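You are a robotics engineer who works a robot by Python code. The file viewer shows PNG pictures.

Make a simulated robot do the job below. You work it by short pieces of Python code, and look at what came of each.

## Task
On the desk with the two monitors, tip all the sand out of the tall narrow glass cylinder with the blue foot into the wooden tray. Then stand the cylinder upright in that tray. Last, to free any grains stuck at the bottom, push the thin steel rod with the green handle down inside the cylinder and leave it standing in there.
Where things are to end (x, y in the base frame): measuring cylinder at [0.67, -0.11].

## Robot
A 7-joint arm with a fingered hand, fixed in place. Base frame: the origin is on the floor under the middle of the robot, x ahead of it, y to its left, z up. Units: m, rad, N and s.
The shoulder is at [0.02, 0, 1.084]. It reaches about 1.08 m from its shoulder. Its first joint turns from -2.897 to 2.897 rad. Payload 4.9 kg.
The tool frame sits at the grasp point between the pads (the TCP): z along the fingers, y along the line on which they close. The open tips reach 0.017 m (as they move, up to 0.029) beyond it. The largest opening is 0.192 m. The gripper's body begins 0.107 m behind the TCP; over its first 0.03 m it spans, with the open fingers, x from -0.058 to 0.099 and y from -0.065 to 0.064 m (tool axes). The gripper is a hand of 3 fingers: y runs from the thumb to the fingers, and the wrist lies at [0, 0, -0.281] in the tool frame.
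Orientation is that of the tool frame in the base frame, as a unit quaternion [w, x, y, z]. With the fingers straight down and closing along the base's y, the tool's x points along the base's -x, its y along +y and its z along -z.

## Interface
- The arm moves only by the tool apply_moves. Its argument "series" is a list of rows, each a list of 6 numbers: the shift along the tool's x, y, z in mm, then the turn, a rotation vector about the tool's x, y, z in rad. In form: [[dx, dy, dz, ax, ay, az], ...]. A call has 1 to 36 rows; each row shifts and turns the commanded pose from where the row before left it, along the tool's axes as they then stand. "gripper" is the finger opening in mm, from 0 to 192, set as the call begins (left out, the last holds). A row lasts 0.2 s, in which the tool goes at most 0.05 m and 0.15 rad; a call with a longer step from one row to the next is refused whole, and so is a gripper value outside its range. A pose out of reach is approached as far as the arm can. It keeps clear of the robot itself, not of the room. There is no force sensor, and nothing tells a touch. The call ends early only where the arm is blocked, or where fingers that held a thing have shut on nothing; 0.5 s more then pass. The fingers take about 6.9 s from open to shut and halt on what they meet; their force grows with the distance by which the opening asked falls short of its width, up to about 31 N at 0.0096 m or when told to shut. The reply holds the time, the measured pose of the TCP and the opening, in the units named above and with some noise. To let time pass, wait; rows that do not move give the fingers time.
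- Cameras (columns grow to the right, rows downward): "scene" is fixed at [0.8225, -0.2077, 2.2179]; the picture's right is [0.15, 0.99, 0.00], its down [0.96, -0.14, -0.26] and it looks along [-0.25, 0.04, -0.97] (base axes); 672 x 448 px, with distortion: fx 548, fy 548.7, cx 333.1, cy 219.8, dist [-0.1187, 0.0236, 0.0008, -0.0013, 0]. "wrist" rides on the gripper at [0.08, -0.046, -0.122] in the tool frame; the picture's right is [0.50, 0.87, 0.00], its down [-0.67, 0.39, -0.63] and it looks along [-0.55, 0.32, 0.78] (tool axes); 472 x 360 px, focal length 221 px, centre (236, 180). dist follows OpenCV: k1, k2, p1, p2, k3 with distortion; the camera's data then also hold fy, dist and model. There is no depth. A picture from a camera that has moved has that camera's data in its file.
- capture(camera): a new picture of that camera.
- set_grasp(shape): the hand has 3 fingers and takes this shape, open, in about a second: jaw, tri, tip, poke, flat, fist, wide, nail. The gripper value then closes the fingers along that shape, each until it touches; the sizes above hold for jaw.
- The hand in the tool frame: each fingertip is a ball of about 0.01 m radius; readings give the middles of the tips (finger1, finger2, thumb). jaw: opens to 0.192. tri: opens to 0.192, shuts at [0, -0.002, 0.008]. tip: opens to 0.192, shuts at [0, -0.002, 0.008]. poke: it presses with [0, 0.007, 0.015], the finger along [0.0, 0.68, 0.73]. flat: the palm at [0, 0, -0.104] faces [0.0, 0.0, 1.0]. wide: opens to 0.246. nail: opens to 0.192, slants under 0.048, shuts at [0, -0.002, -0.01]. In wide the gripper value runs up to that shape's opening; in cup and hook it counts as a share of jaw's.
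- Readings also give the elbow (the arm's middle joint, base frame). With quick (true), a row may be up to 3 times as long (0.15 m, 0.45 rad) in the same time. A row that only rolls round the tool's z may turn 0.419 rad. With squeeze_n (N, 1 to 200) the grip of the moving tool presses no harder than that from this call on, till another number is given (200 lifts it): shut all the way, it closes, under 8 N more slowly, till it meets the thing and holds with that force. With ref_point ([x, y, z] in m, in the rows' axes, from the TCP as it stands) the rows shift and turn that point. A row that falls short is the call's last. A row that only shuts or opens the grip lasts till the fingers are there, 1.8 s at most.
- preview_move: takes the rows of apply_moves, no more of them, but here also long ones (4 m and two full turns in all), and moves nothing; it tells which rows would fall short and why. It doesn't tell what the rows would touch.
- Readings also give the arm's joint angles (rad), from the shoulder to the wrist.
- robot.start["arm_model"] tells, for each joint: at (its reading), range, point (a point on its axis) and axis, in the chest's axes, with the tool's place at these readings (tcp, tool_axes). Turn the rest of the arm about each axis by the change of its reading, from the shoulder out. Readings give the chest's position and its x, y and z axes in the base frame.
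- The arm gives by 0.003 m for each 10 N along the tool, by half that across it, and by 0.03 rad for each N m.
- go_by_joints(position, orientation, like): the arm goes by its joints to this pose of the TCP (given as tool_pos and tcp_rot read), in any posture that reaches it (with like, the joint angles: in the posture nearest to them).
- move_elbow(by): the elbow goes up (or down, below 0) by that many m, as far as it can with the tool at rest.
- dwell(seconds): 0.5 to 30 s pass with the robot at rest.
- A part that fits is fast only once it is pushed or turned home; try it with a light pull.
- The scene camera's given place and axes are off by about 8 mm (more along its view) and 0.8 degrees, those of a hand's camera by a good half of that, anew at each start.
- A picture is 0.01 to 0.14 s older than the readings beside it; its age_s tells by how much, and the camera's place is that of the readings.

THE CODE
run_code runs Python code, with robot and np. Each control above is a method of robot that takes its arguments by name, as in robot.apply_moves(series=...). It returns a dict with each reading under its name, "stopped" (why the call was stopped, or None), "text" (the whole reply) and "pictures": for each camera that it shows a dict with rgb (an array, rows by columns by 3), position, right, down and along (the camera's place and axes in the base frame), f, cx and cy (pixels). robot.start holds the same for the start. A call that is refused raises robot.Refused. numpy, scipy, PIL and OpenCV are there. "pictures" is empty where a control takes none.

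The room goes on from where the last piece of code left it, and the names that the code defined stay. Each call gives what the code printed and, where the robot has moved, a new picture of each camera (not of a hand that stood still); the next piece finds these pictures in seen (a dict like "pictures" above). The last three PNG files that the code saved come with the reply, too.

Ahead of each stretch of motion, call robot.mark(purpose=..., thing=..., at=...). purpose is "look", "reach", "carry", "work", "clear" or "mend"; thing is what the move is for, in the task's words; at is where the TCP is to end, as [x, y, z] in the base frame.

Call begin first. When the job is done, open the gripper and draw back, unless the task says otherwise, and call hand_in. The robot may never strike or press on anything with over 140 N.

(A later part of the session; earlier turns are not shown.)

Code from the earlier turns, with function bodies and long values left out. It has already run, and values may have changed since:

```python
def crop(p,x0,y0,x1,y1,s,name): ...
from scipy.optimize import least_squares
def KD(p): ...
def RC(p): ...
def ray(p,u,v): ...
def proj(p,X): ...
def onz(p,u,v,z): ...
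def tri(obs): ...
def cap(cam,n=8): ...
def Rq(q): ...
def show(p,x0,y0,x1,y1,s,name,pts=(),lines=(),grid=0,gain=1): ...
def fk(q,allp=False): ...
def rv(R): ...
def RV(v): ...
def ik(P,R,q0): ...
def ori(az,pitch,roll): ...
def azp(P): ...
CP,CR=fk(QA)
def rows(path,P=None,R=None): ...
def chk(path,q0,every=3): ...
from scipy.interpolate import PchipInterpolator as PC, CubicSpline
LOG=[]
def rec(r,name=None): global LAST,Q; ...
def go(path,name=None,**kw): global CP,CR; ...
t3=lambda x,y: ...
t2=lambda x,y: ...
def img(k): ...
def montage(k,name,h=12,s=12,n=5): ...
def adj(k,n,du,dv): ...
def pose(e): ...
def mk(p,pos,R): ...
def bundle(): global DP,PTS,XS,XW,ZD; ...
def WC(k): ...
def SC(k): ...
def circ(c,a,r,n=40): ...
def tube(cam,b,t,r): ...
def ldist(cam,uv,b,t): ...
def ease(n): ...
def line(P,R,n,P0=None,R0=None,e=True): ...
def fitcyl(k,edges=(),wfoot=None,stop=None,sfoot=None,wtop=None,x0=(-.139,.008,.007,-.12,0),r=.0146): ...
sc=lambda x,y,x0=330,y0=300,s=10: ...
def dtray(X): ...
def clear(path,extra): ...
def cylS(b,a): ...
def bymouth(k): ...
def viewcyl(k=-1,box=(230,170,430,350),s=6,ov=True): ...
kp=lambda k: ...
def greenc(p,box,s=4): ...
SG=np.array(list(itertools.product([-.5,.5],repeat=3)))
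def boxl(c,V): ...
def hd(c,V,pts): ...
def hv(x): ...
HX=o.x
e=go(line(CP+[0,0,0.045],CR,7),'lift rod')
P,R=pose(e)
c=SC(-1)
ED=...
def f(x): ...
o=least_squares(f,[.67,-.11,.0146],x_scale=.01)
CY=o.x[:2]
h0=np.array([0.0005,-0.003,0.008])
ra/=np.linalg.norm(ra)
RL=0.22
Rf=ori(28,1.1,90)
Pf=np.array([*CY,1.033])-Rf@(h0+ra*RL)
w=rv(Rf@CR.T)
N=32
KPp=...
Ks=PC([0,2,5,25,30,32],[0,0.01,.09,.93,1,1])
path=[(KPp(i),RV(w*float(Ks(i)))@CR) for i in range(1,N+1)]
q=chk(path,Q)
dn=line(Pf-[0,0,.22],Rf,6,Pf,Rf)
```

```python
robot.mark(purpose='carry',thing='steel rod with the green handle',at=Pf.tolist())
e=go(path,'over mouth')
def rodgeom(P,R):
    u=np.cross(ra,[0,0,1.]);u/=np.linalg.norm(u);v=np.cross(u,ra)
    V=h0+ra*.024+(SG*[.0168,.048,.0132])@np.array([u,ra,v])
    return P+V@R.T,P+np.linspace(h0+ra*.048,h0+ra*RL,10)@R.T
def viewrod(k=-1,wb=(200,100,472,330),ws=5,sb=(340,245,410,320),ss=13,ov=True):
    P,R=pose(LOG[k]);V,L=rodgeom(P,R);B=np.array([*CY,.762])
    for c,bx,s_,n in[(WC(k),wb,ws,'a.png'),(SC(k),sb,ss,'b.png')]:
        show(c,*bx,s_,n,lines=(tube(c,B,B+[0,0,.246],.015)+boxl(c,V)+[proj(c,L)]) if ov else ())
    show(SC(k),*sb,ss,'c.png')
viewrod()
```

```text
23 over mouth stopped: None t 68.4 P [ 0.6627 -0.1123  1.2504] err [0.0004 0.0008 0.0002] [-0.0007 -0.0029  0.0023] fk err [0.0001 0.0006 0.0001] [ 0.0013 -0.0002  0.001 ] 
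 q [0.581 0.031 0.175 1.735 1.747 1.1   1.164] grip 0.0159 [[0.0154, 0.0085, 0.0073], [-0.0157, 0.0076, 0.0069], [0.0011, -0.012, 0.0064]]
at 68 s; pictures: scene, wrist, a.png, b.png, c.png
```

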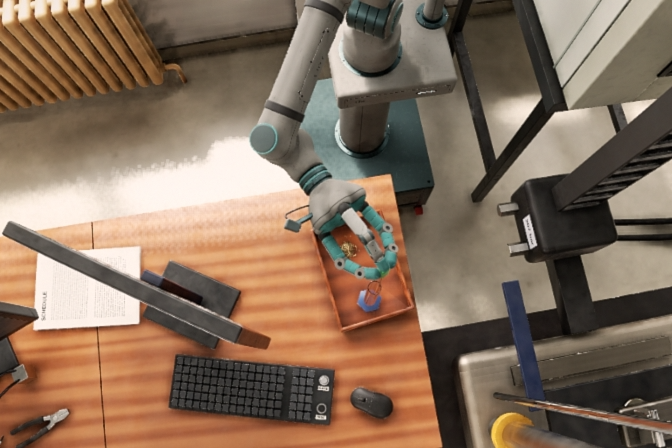

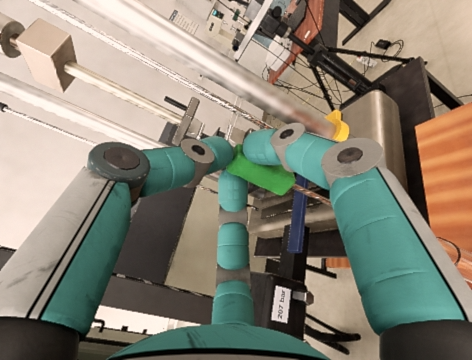

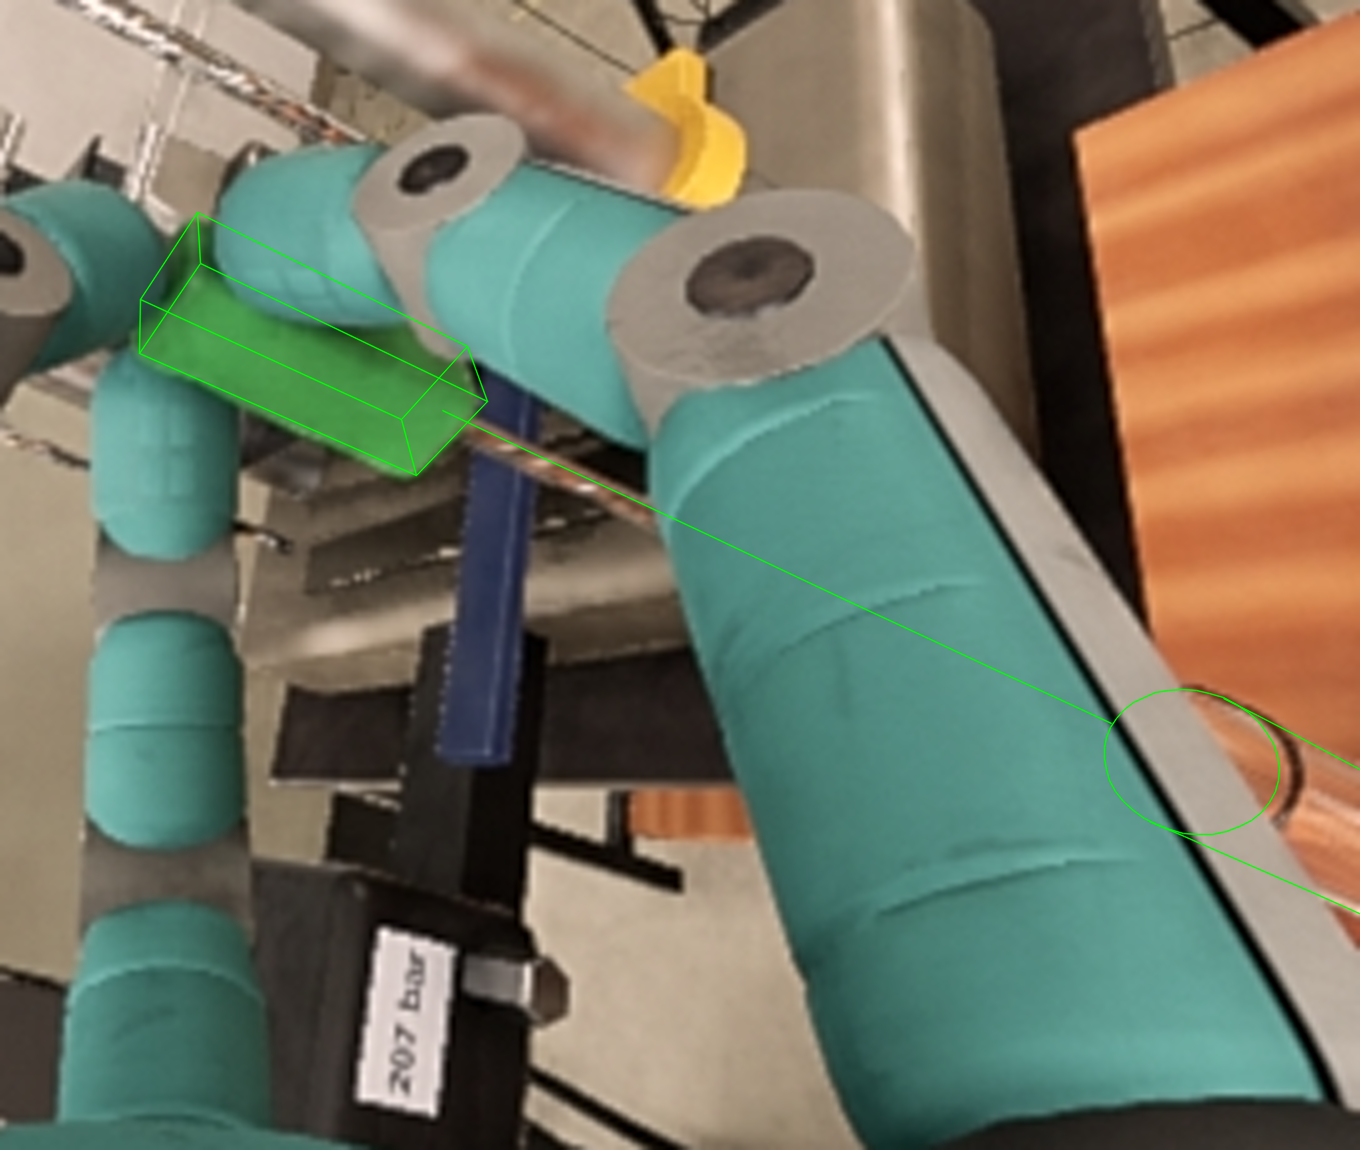

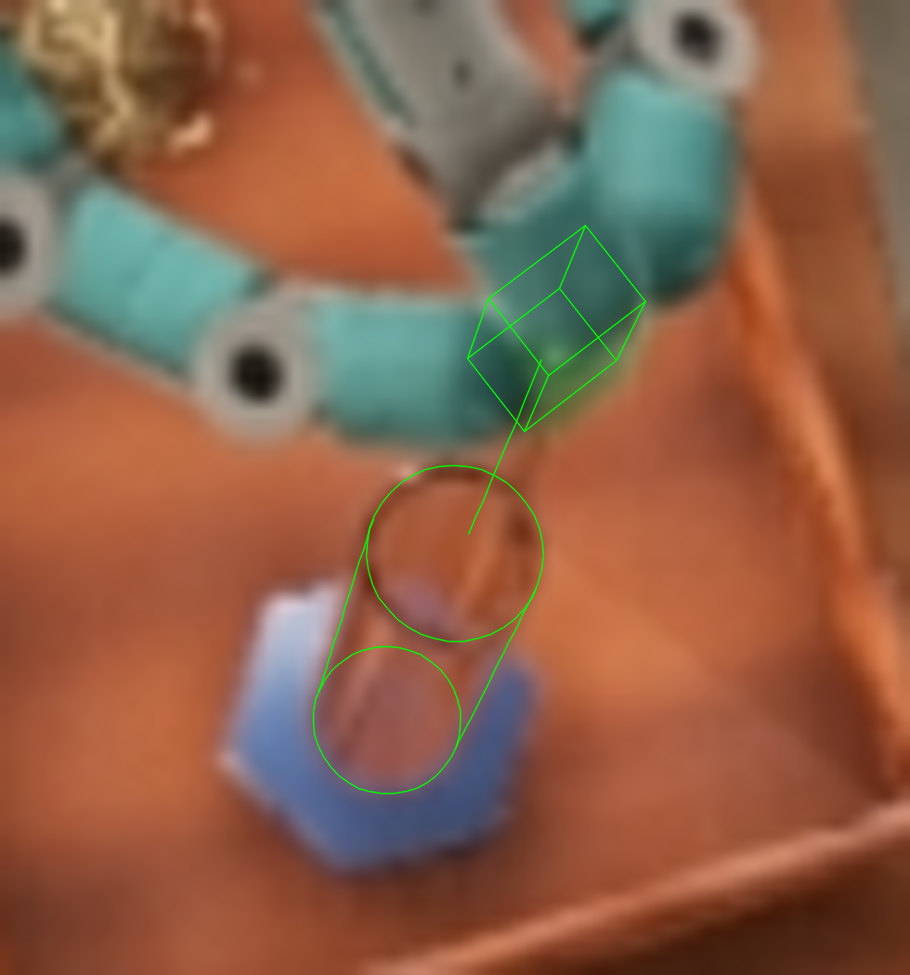

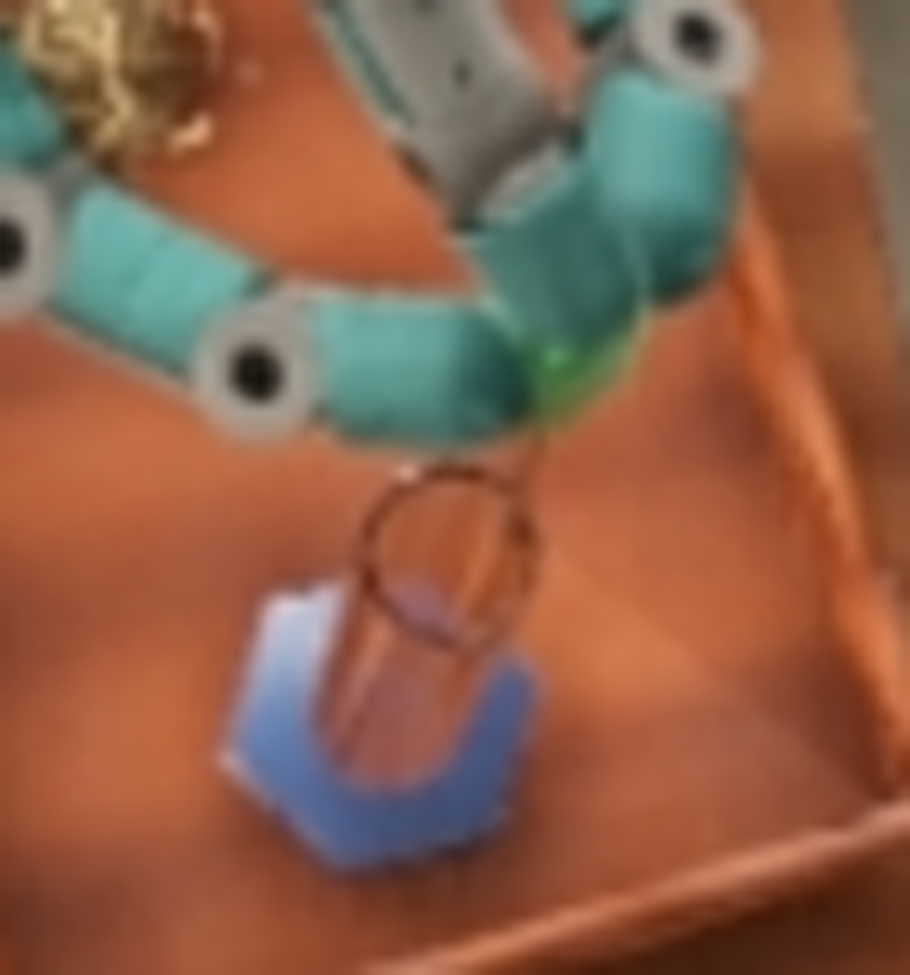

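```python
BG=np.mean([LOG[k]['S']['rgb'] for k in range(17,23)],0)
def diffim(k,name,sb=(355,260,395,305),s=22,g=4,im=None):
    A=(LOG[k]['S']['rgb'] if im is None else im).astype(float);x0,y0,x1,y1=sb
    gain=A[340:440,340:420].mean((0,1))/BG[340:440,340:420].mean((0,1))
    d=np.clip(128+g*(A/gain-BG),0,255).astype(np.uint8)
    c=SC(k);P,R=pose(LOG[k]);V,L=rodgeom(P,R)
    show(d,*sb,s,name,lines=[proj(c,circ(np.array([*CY,1.008]),[0,0,1],.0145))],pts=proj(c,L[-1:]))
S23=cap('scene',6)
diffim(23,'a.png',im=S23['rgb'])
show(WC(23),270,160,345,220,14,'b.png')
show(WC(22),270,160,345,220,14,'c.png')
```

```text
at 68 s; pictures: a.png, b.png, c.png
```

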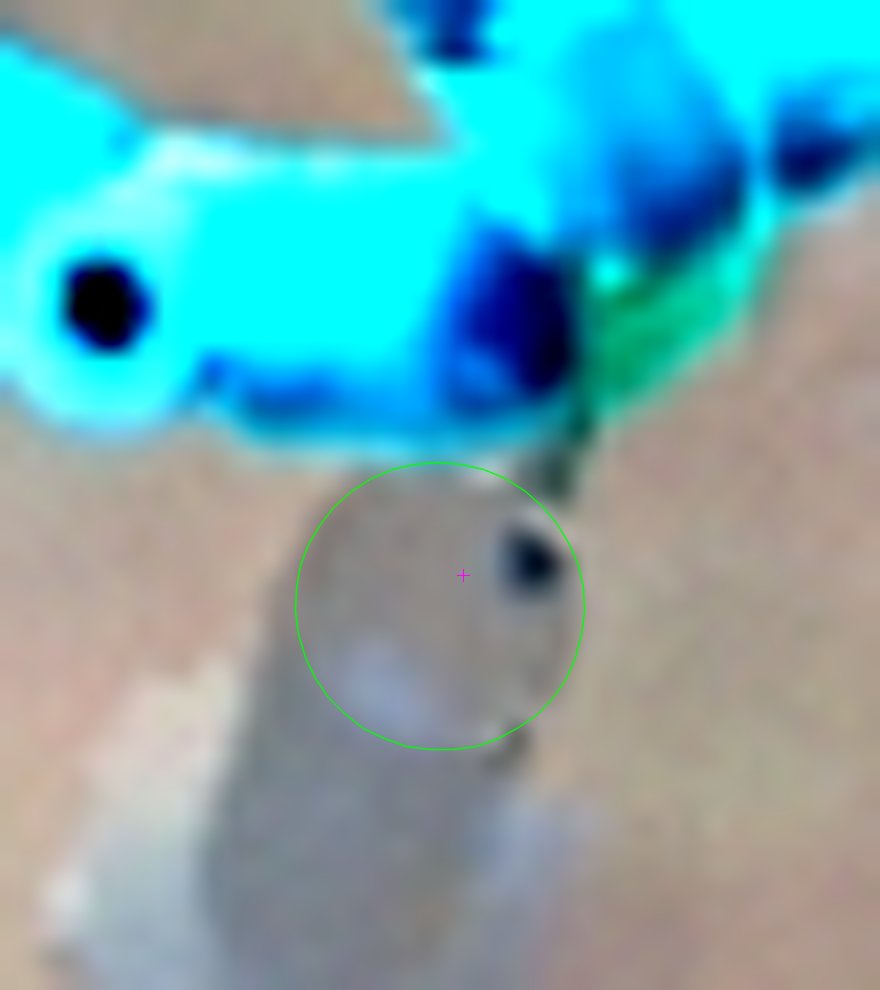

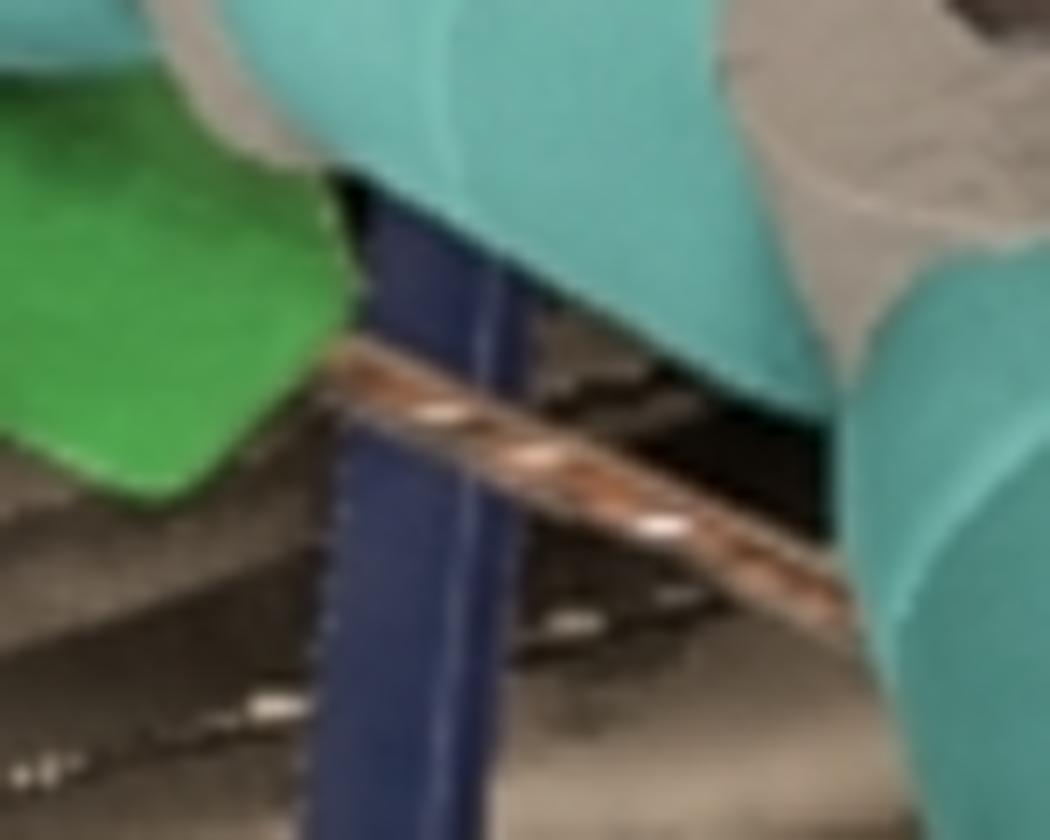

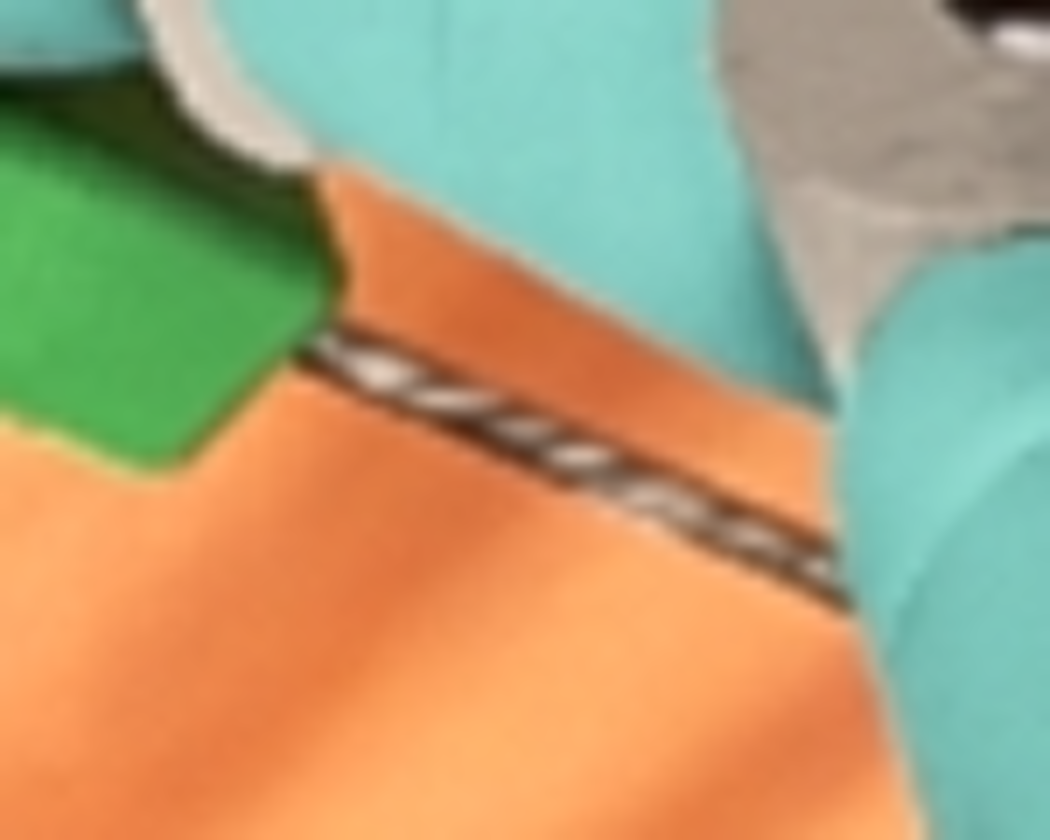

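```python
P,R=pose(LOG[23]);c=WC(23);s=SC(23)
def f(x):
    h=np.array([x[0],-.003,x[1]]);a_=np.array([x[2],1,x[3]]);a_/=np.linalg.norm(a_);B=P+R@h;T=P+R@(h+a_*RL)
    return np.r_[[ldist(c,sc(*u,270,160,14),B,T)/.0003 for u in[(335,362),(590,483),(845,606)]],(proj(s,T)[0]-sc(527,572,355,260,22))/.5,x[0]/.001,(x[1]-.008)/.0015]
o=least_squares(f,[0,.008,0,.02],x_scale=.01);print(o.x,o.fun.round(1))
h0=np.array([o.x[0],-.003,o.x[1]]);ra=np.array([o.x[2],1,o.x[3]]);ra/=np.linalg.norm(ra)
print('tip',P+R@(h0+ra*RL),R@ra)
Rv=RV(np.cross(R@ra,[0,0,-1]))@CR;err=P-CP
def attip(z,R_=None): return np.array([*CY,z])-(Rv if R_ is None else R_)@(h0+ra*RL)-err
path=line(attip(1.024),Rv,3,e=False)+line(attip(0.965),Rv,6,attip(1.024),Rv,e=False)
robot.mark(purpose='work',thing='steel rod with the green handle',at=attip(0.812).tolist())
e=go(path,'tip in');viewrod();diffim(-1,'c.png')
```

```text
[ 0.0002  0.0082 -0.0162  0.036 ] [-0.1  0.1  0.1 -0.1  0.2  0.2  0.1]
tip [ 0.6718 -0.1037  1.0332] [ 0.0088  0.0225 -0.9997]
24 tip in stopped: None t 71.1 P [ 0.6643 -0.1147  1.1823] err [0.0013 0.0004 0.0002] [0.0015 0.0039 0.0023] fk err [ 0.0003 -0.0012  0.0004] [ 0.0036  0.0037 -0.0005] 
 q [0.592 0.089 0.239 1.752 1.789 1.126 1.011] grip 0.0159 [[0.0154, 0.0085, 0.0073], [-0.0157, 0.0076, 0.0069], [0.0011, -0.012, 0.0064]]
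at 71 s; pictures: scene, wrist, a.png, b.png, c.png
```

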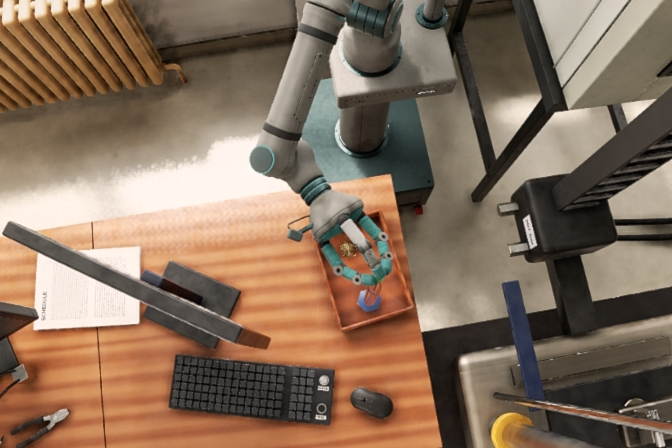

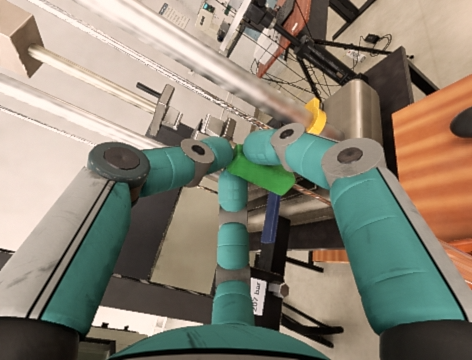

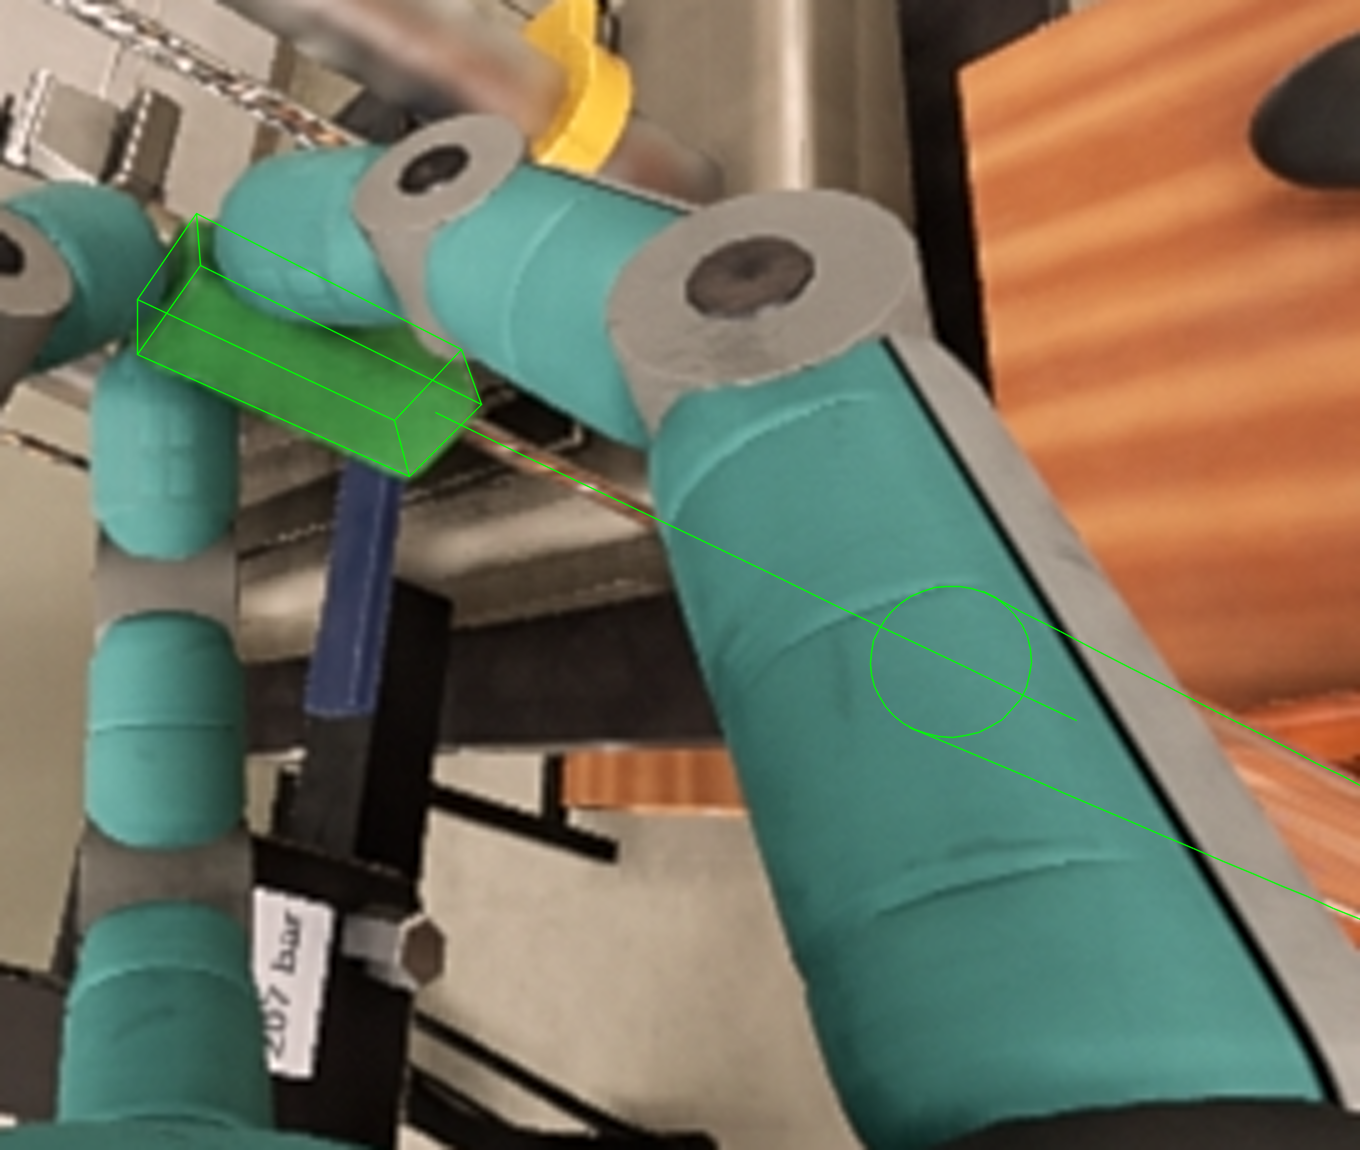

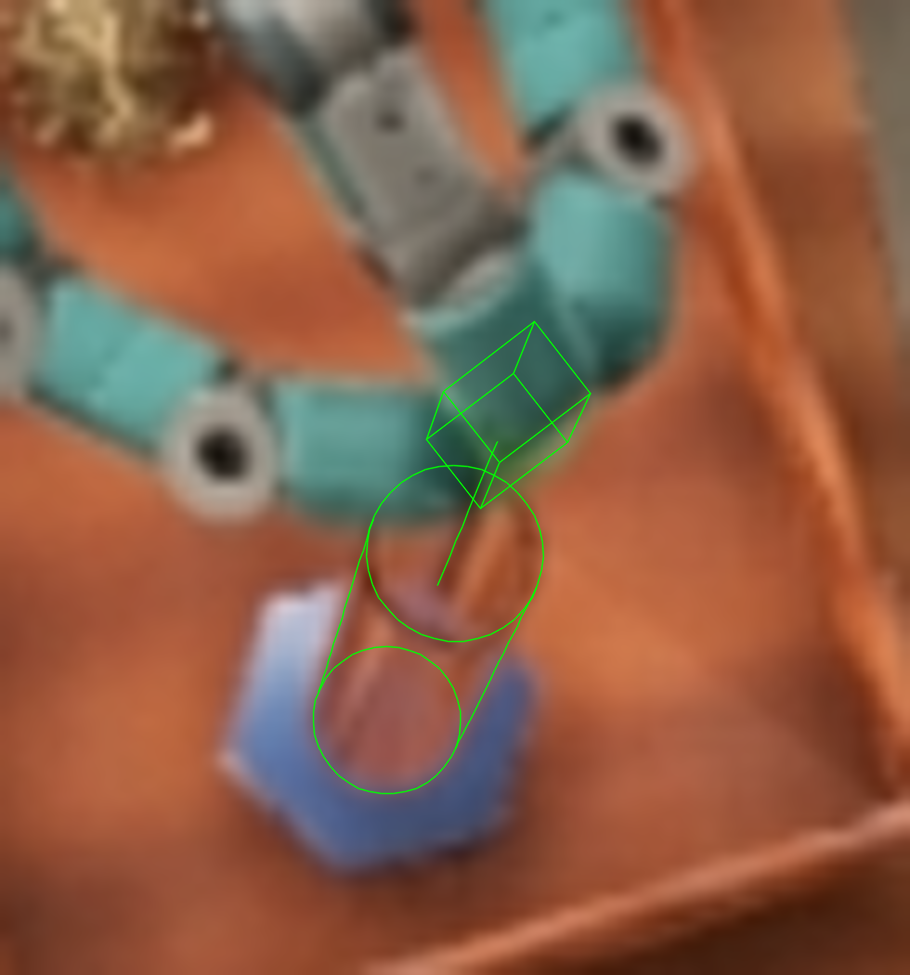

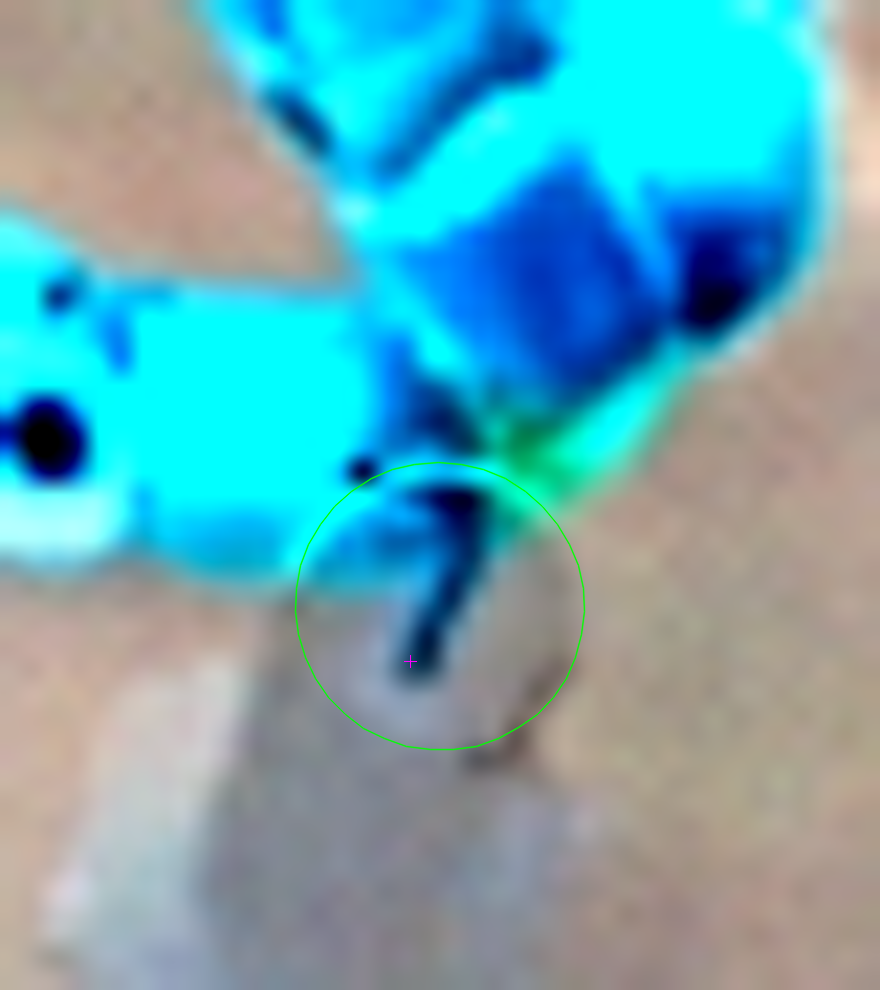

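```python
err=np.array([0.0008,0,0.0003])
e=go(line(attip(0.843),Rv,10),'handle at rim');viewrod(wb=(215,120,355,240),ws=9)
show(WC(-1),215,120,355,240,9,'c.png')
```

```text
25 handle at rim stopped: None t 73.4 P [ 0.6637 -0.1139  1.0597] err [ 0.0012  0.0005 -0.0003] [0.0034 0.0044 0.0003] fk err [ 0.0004  0.0013 -0.0001] [0.0036 0.0024 0.0019] 
 q [0.602 0.25  0.367 1.73  1.892 1.208 0.733] grip 0.0159 [[0.0154, 0.0085, 0.0073], [-0.0157, 0.0076, 0.0069], [0.0011, -0.012, 0.0064]]
at 73 s; pictures: scene, wrist, a.png, b.png, c.png
```

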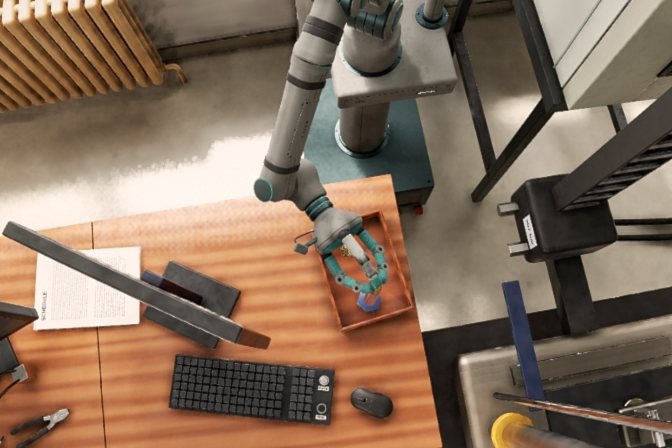

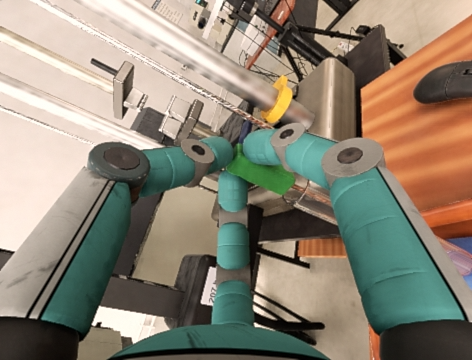

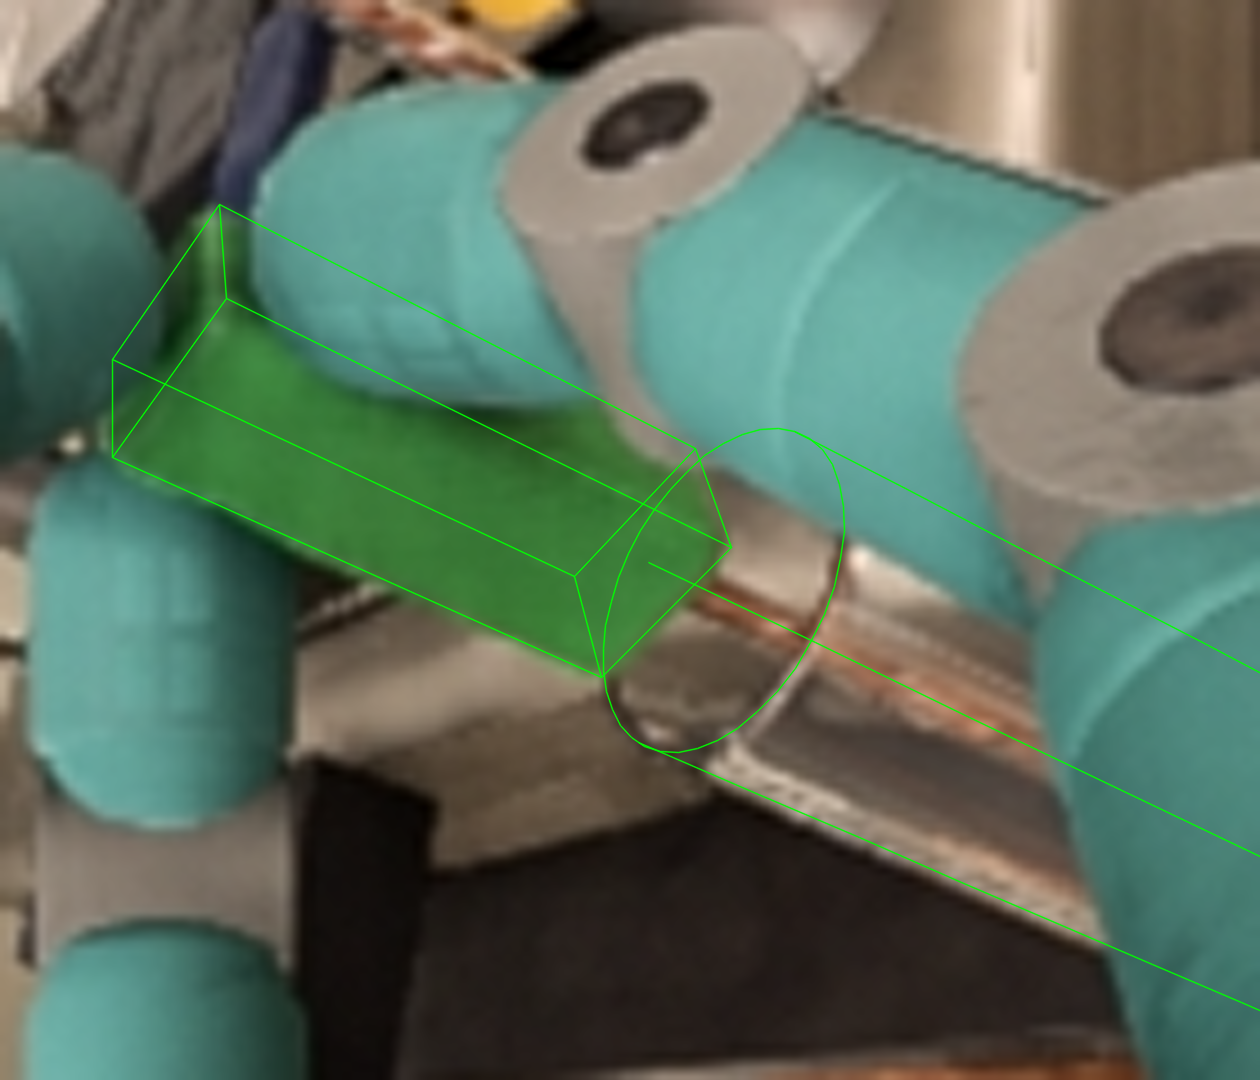

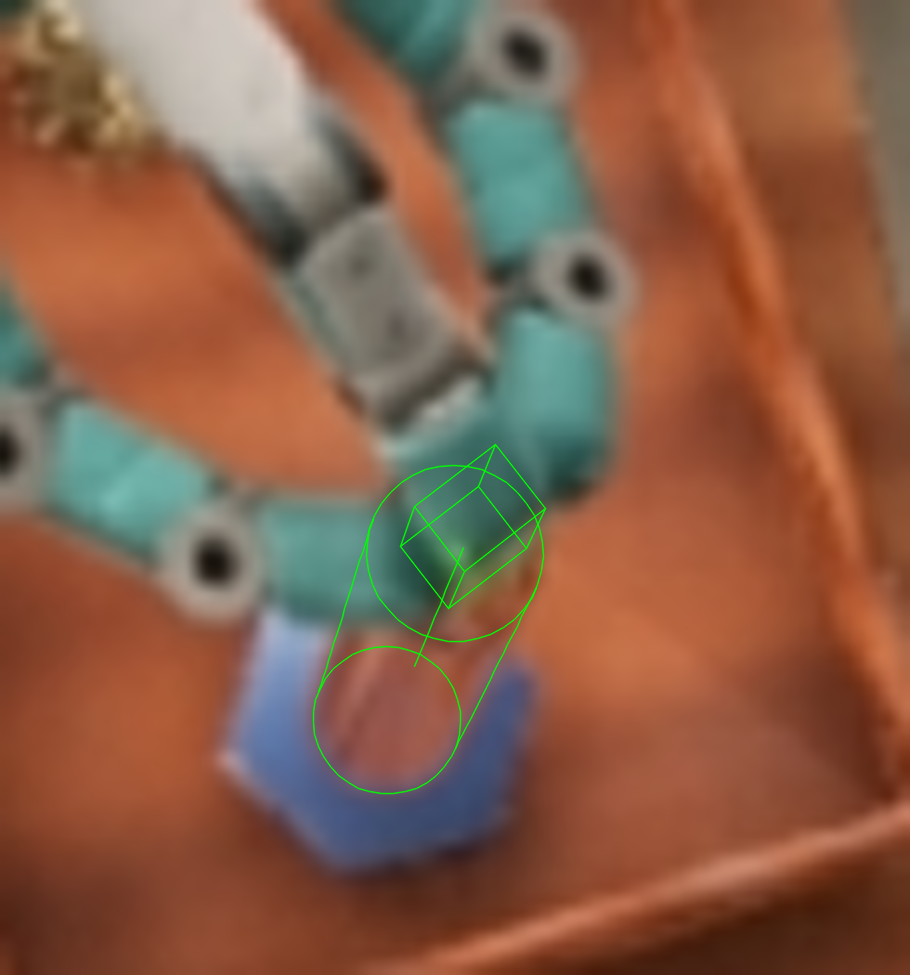

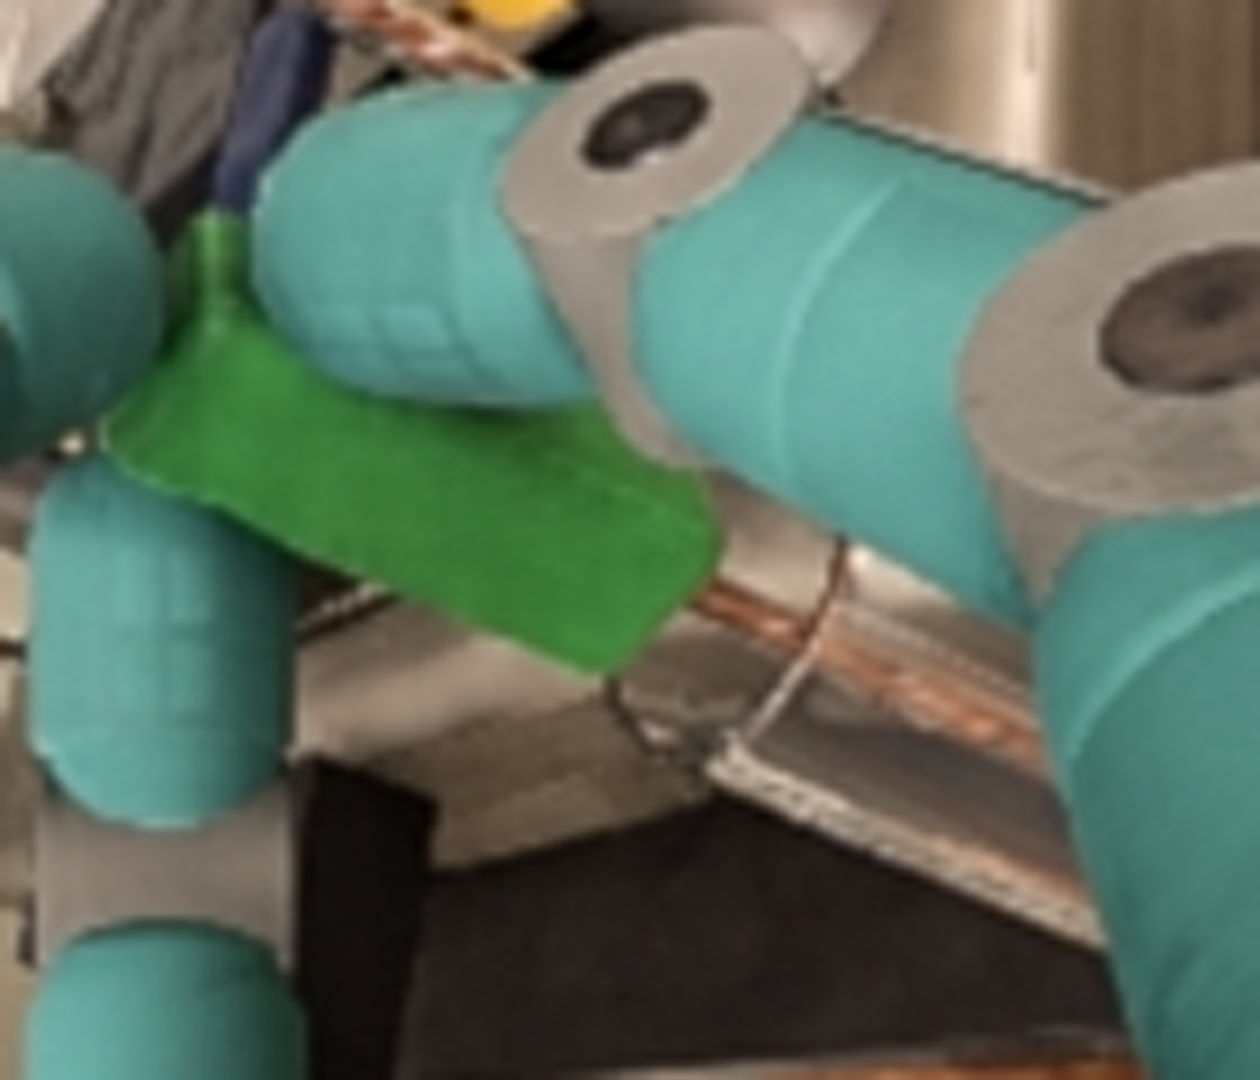

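```python
e=go(line(attip(0.8155),Rv,7),'handle in');viewrod(wb=(200,110,340,230),ws=9)
show(WC(-1),200,110,340,230,9,'c.png')
```

```text
26 handle in stopped: None t 75.1 P [ 0.6641 -0.115   1.0455] err [ 0.0016 -0.0006  0.013 ] [ 0.0027 -0.0216  0.0015] fk err [ 0.0032 -0.001   0.0142] [ 0.0021 -0.0214  0.0008] 
 q [0.606 0.288 0.386 1.707 1.916 1.236 0.682] grip 0.0172 [[0.016, 0.0026, 0.0045], [-0.016, 0.0001, 0.0049], [-0.0004, -0.0178, 0.0077]]
at 75 s; pictures: scene, wrist, a.png, b.png, c.png
```

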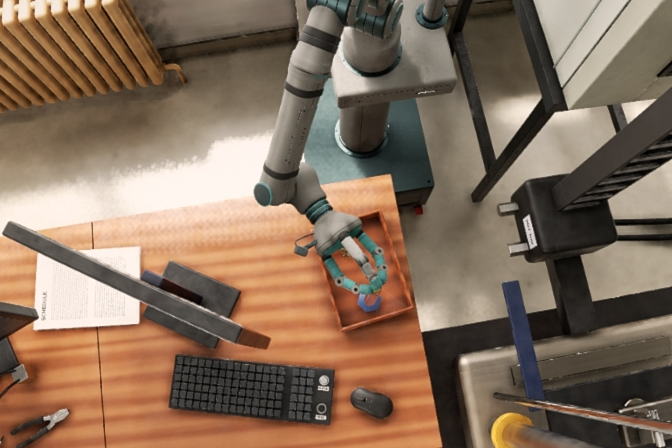

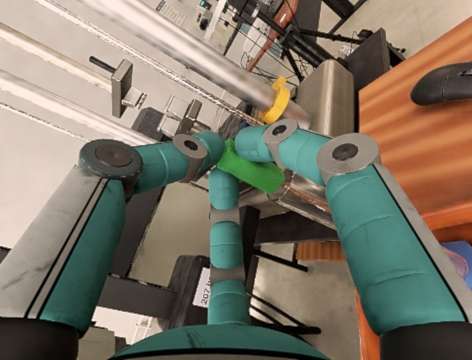

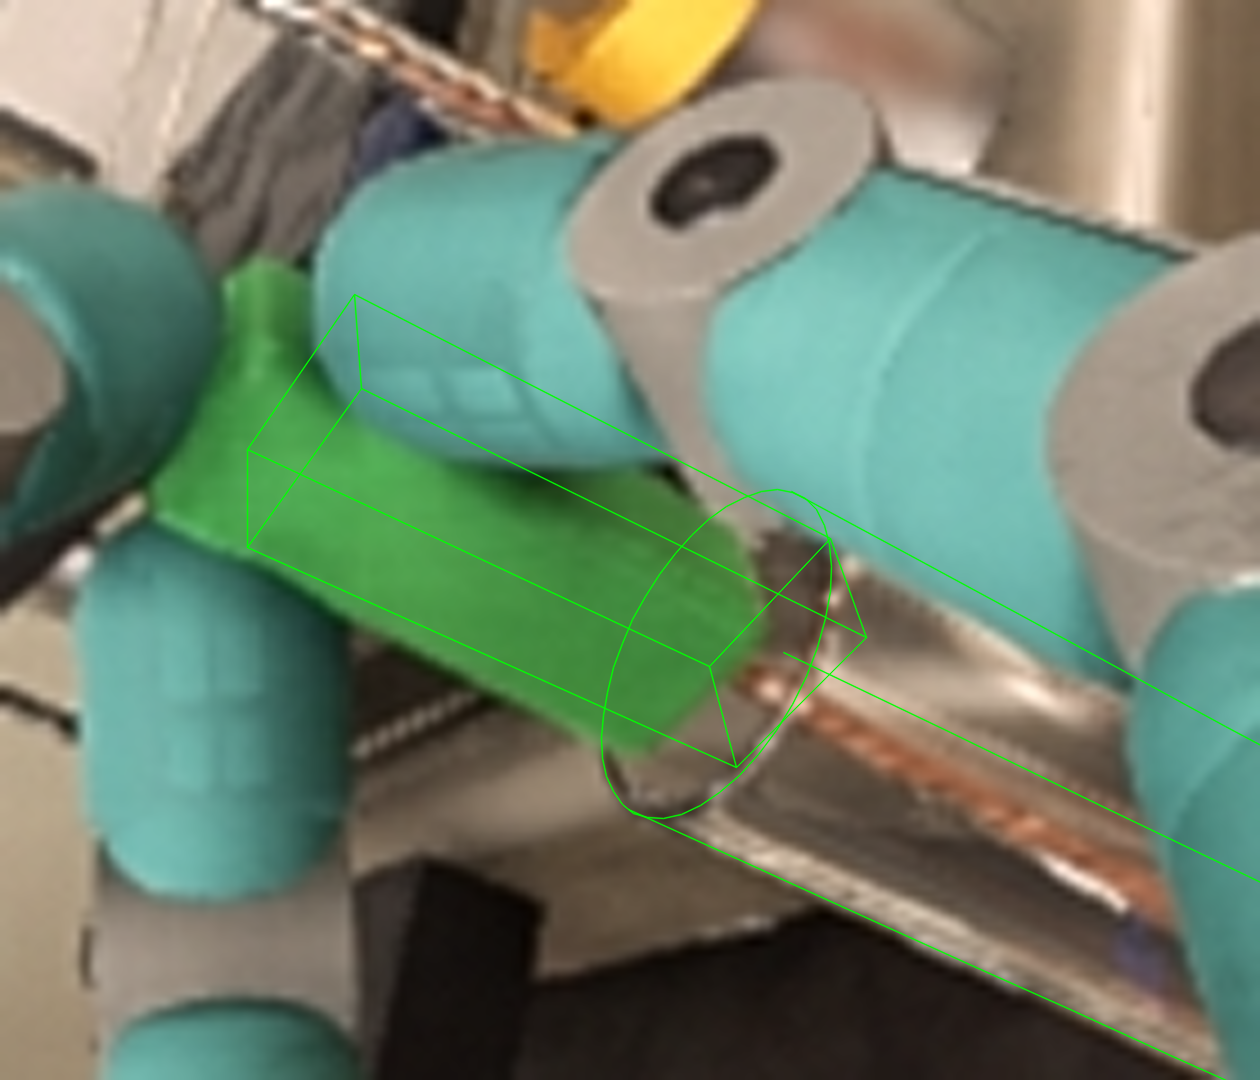

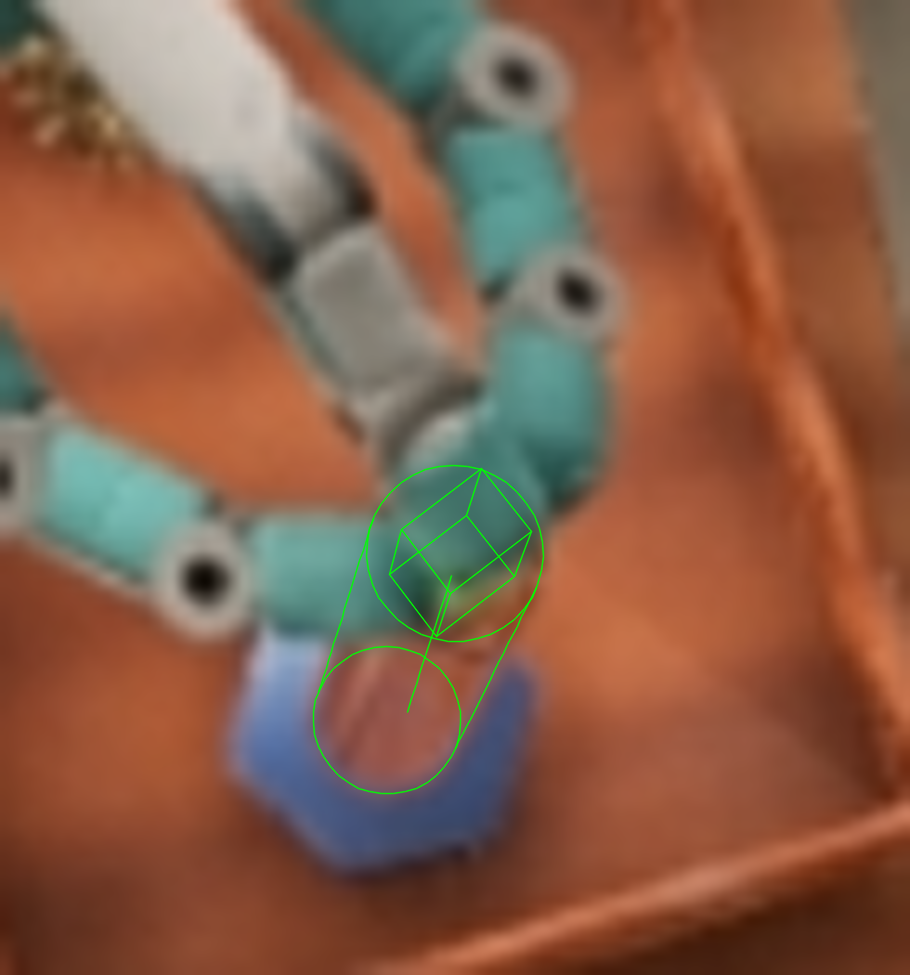

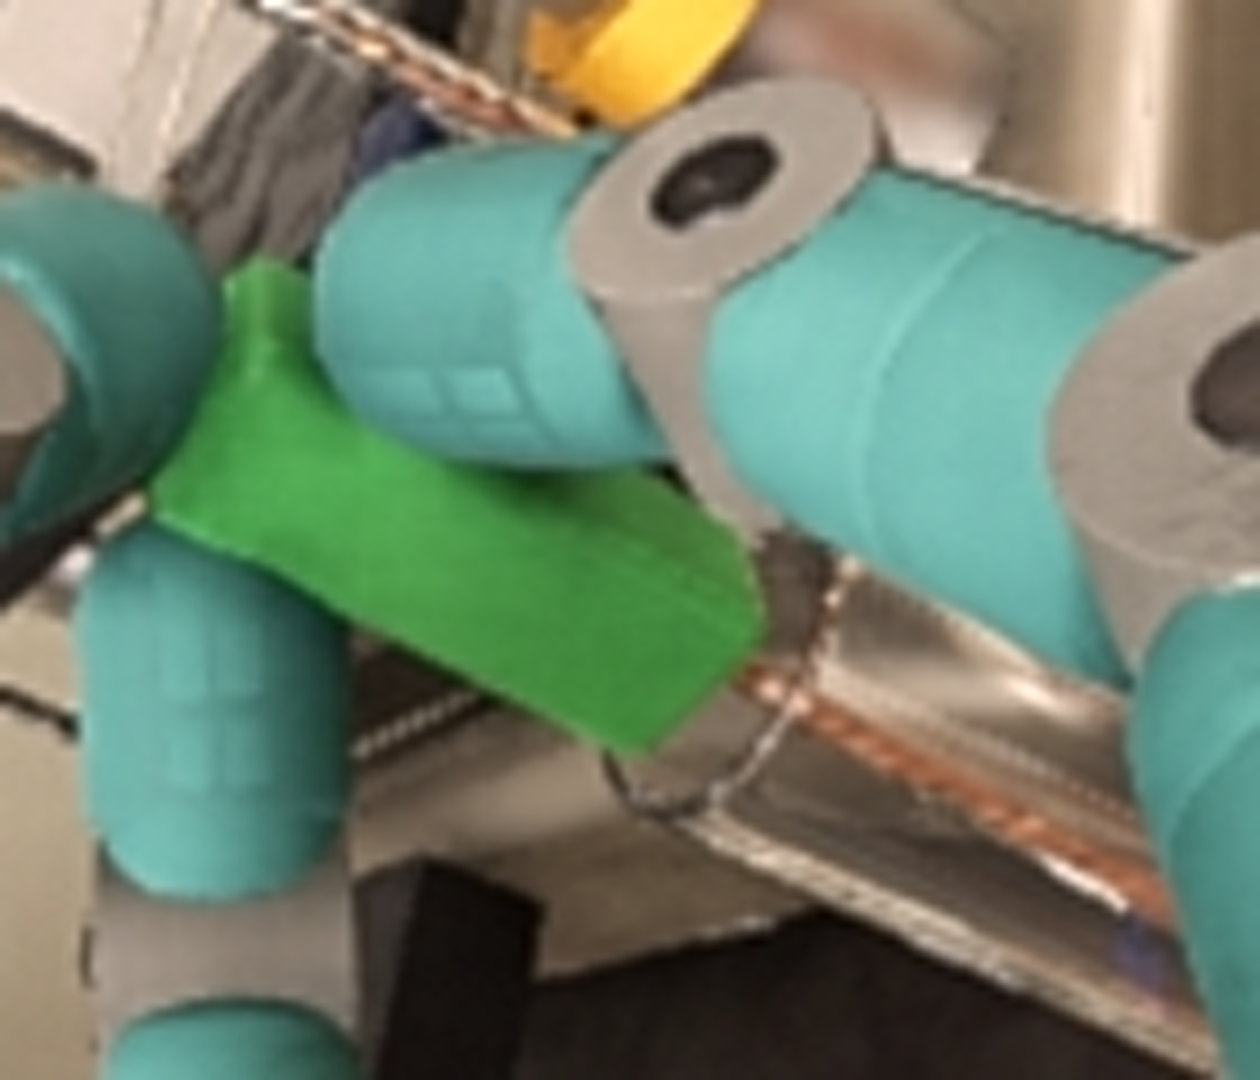

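```python
for k,d1,d2 in[(23,(256,373),None),(24,(220,454),(634,139)),(25,(214,562),(587,277)),(26,(204,579),(575,292))]:
    P,R=pose(LOG[k]);s=SC(k)
    X=[R.T@(onz(s,*sc(*d,340,245,13),P[2]-.008)-P) for d in(d1,d2) if d];print(k,X,np.mean(X,0),'cyl in tool',R.T@(np.array([*CY,1.008])-P))
rim={26:[sc(*u,200,110,9) for u in[(604,760),(622,797),(660,817),(715,800),(775,735),(810,675),(835,595),(838,560)]],
25:[sc(*u,215,120,9) for u in[(610,685),(632,728),(680,753),(735,735),(785,690),(820,620),(843,545)]],
23:[sc(*u,200,100,5) for u in[(1190,688),(1240,704),(1280,738),(1297,775),(1283,820)]]}
for z in(1.004,1.006,1.008,1.010):
    out=[]
    for k in rim:
        X=np.array([onz(WC(k),*u,z)[:2] for u in rim[k]])
        o=least_squares(lambda x:np.linalg.norm(X-x,axis=1)-.0143,CY,x_scale=.01);out.append((k,o.x.round(4).tolist(),round(float(np.std(o.fun)),5)))
    print(z,out)
show(BG.astype(np.uint8),358,272,392,304,26,'a.png',lines=[proj(SC(22),circ(np.array([*CY,1.008]),[0,0,1],.0143))])
show(SC(25),358,272,392,304,26,'b.png');show(SC(26),358,272,392,304,26,'c.png')
```

```text
23 [array([ 0.039 ,  0.0082, -0.0107])] [ 0.039   0.0082 -0.0107] cyl in tool [0.002  0.2422 0.012 ]
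24 [array([ 0.0387,  0.0089, -0.0114]), array([-0.0388,  0.008 , -0.0115])] [-0.      0.0085 -0.0114] cyl in tool [-0.0033  0.1739  0.0149]
25 [array([ 0.0386,  0.0089, -0.0114]), array([-0.0391,  0.008 , -0.0116])] [-0.0002  0.0085 -0.0115] cyl in tool [0.0002 0.0515 0.0095]
26 [array([ 0.0379,  0.0091, -0.0122]), array([-0.0406,  0.0073, -0.0129])] [-0.0014  0.0082 -0.0125] cyl in tool [-0.0024  0.038   0.0076]
1.004 [(26, [0.6723, -0.106], 0.00073), (25, [0.6717, -0.1064], 0.00036), (23, [0.6708, -0.1124], 0.00095)]
1.006 [(26, [0.6708, -0.1088], 0.00057), (25, [0.6705, -0.1088], 0.00029), (23, [0.6702, -0.1132], 0.00091)]
1.008 [(26, [0.6694, -0.1116], 0.00042), (25, [0.6694, -0.1113], 0.00024), (23, [0.6696, -0.1139], 0.00087)]
1.01 [(26, [0.668, -0.1144], 0.00028), (25, [0.6682, -0.1137], 0.00025), (23, [0.669, -0.1146], 0.00083)]
at 75 s; pictures: a.png, b.png, c.png
```

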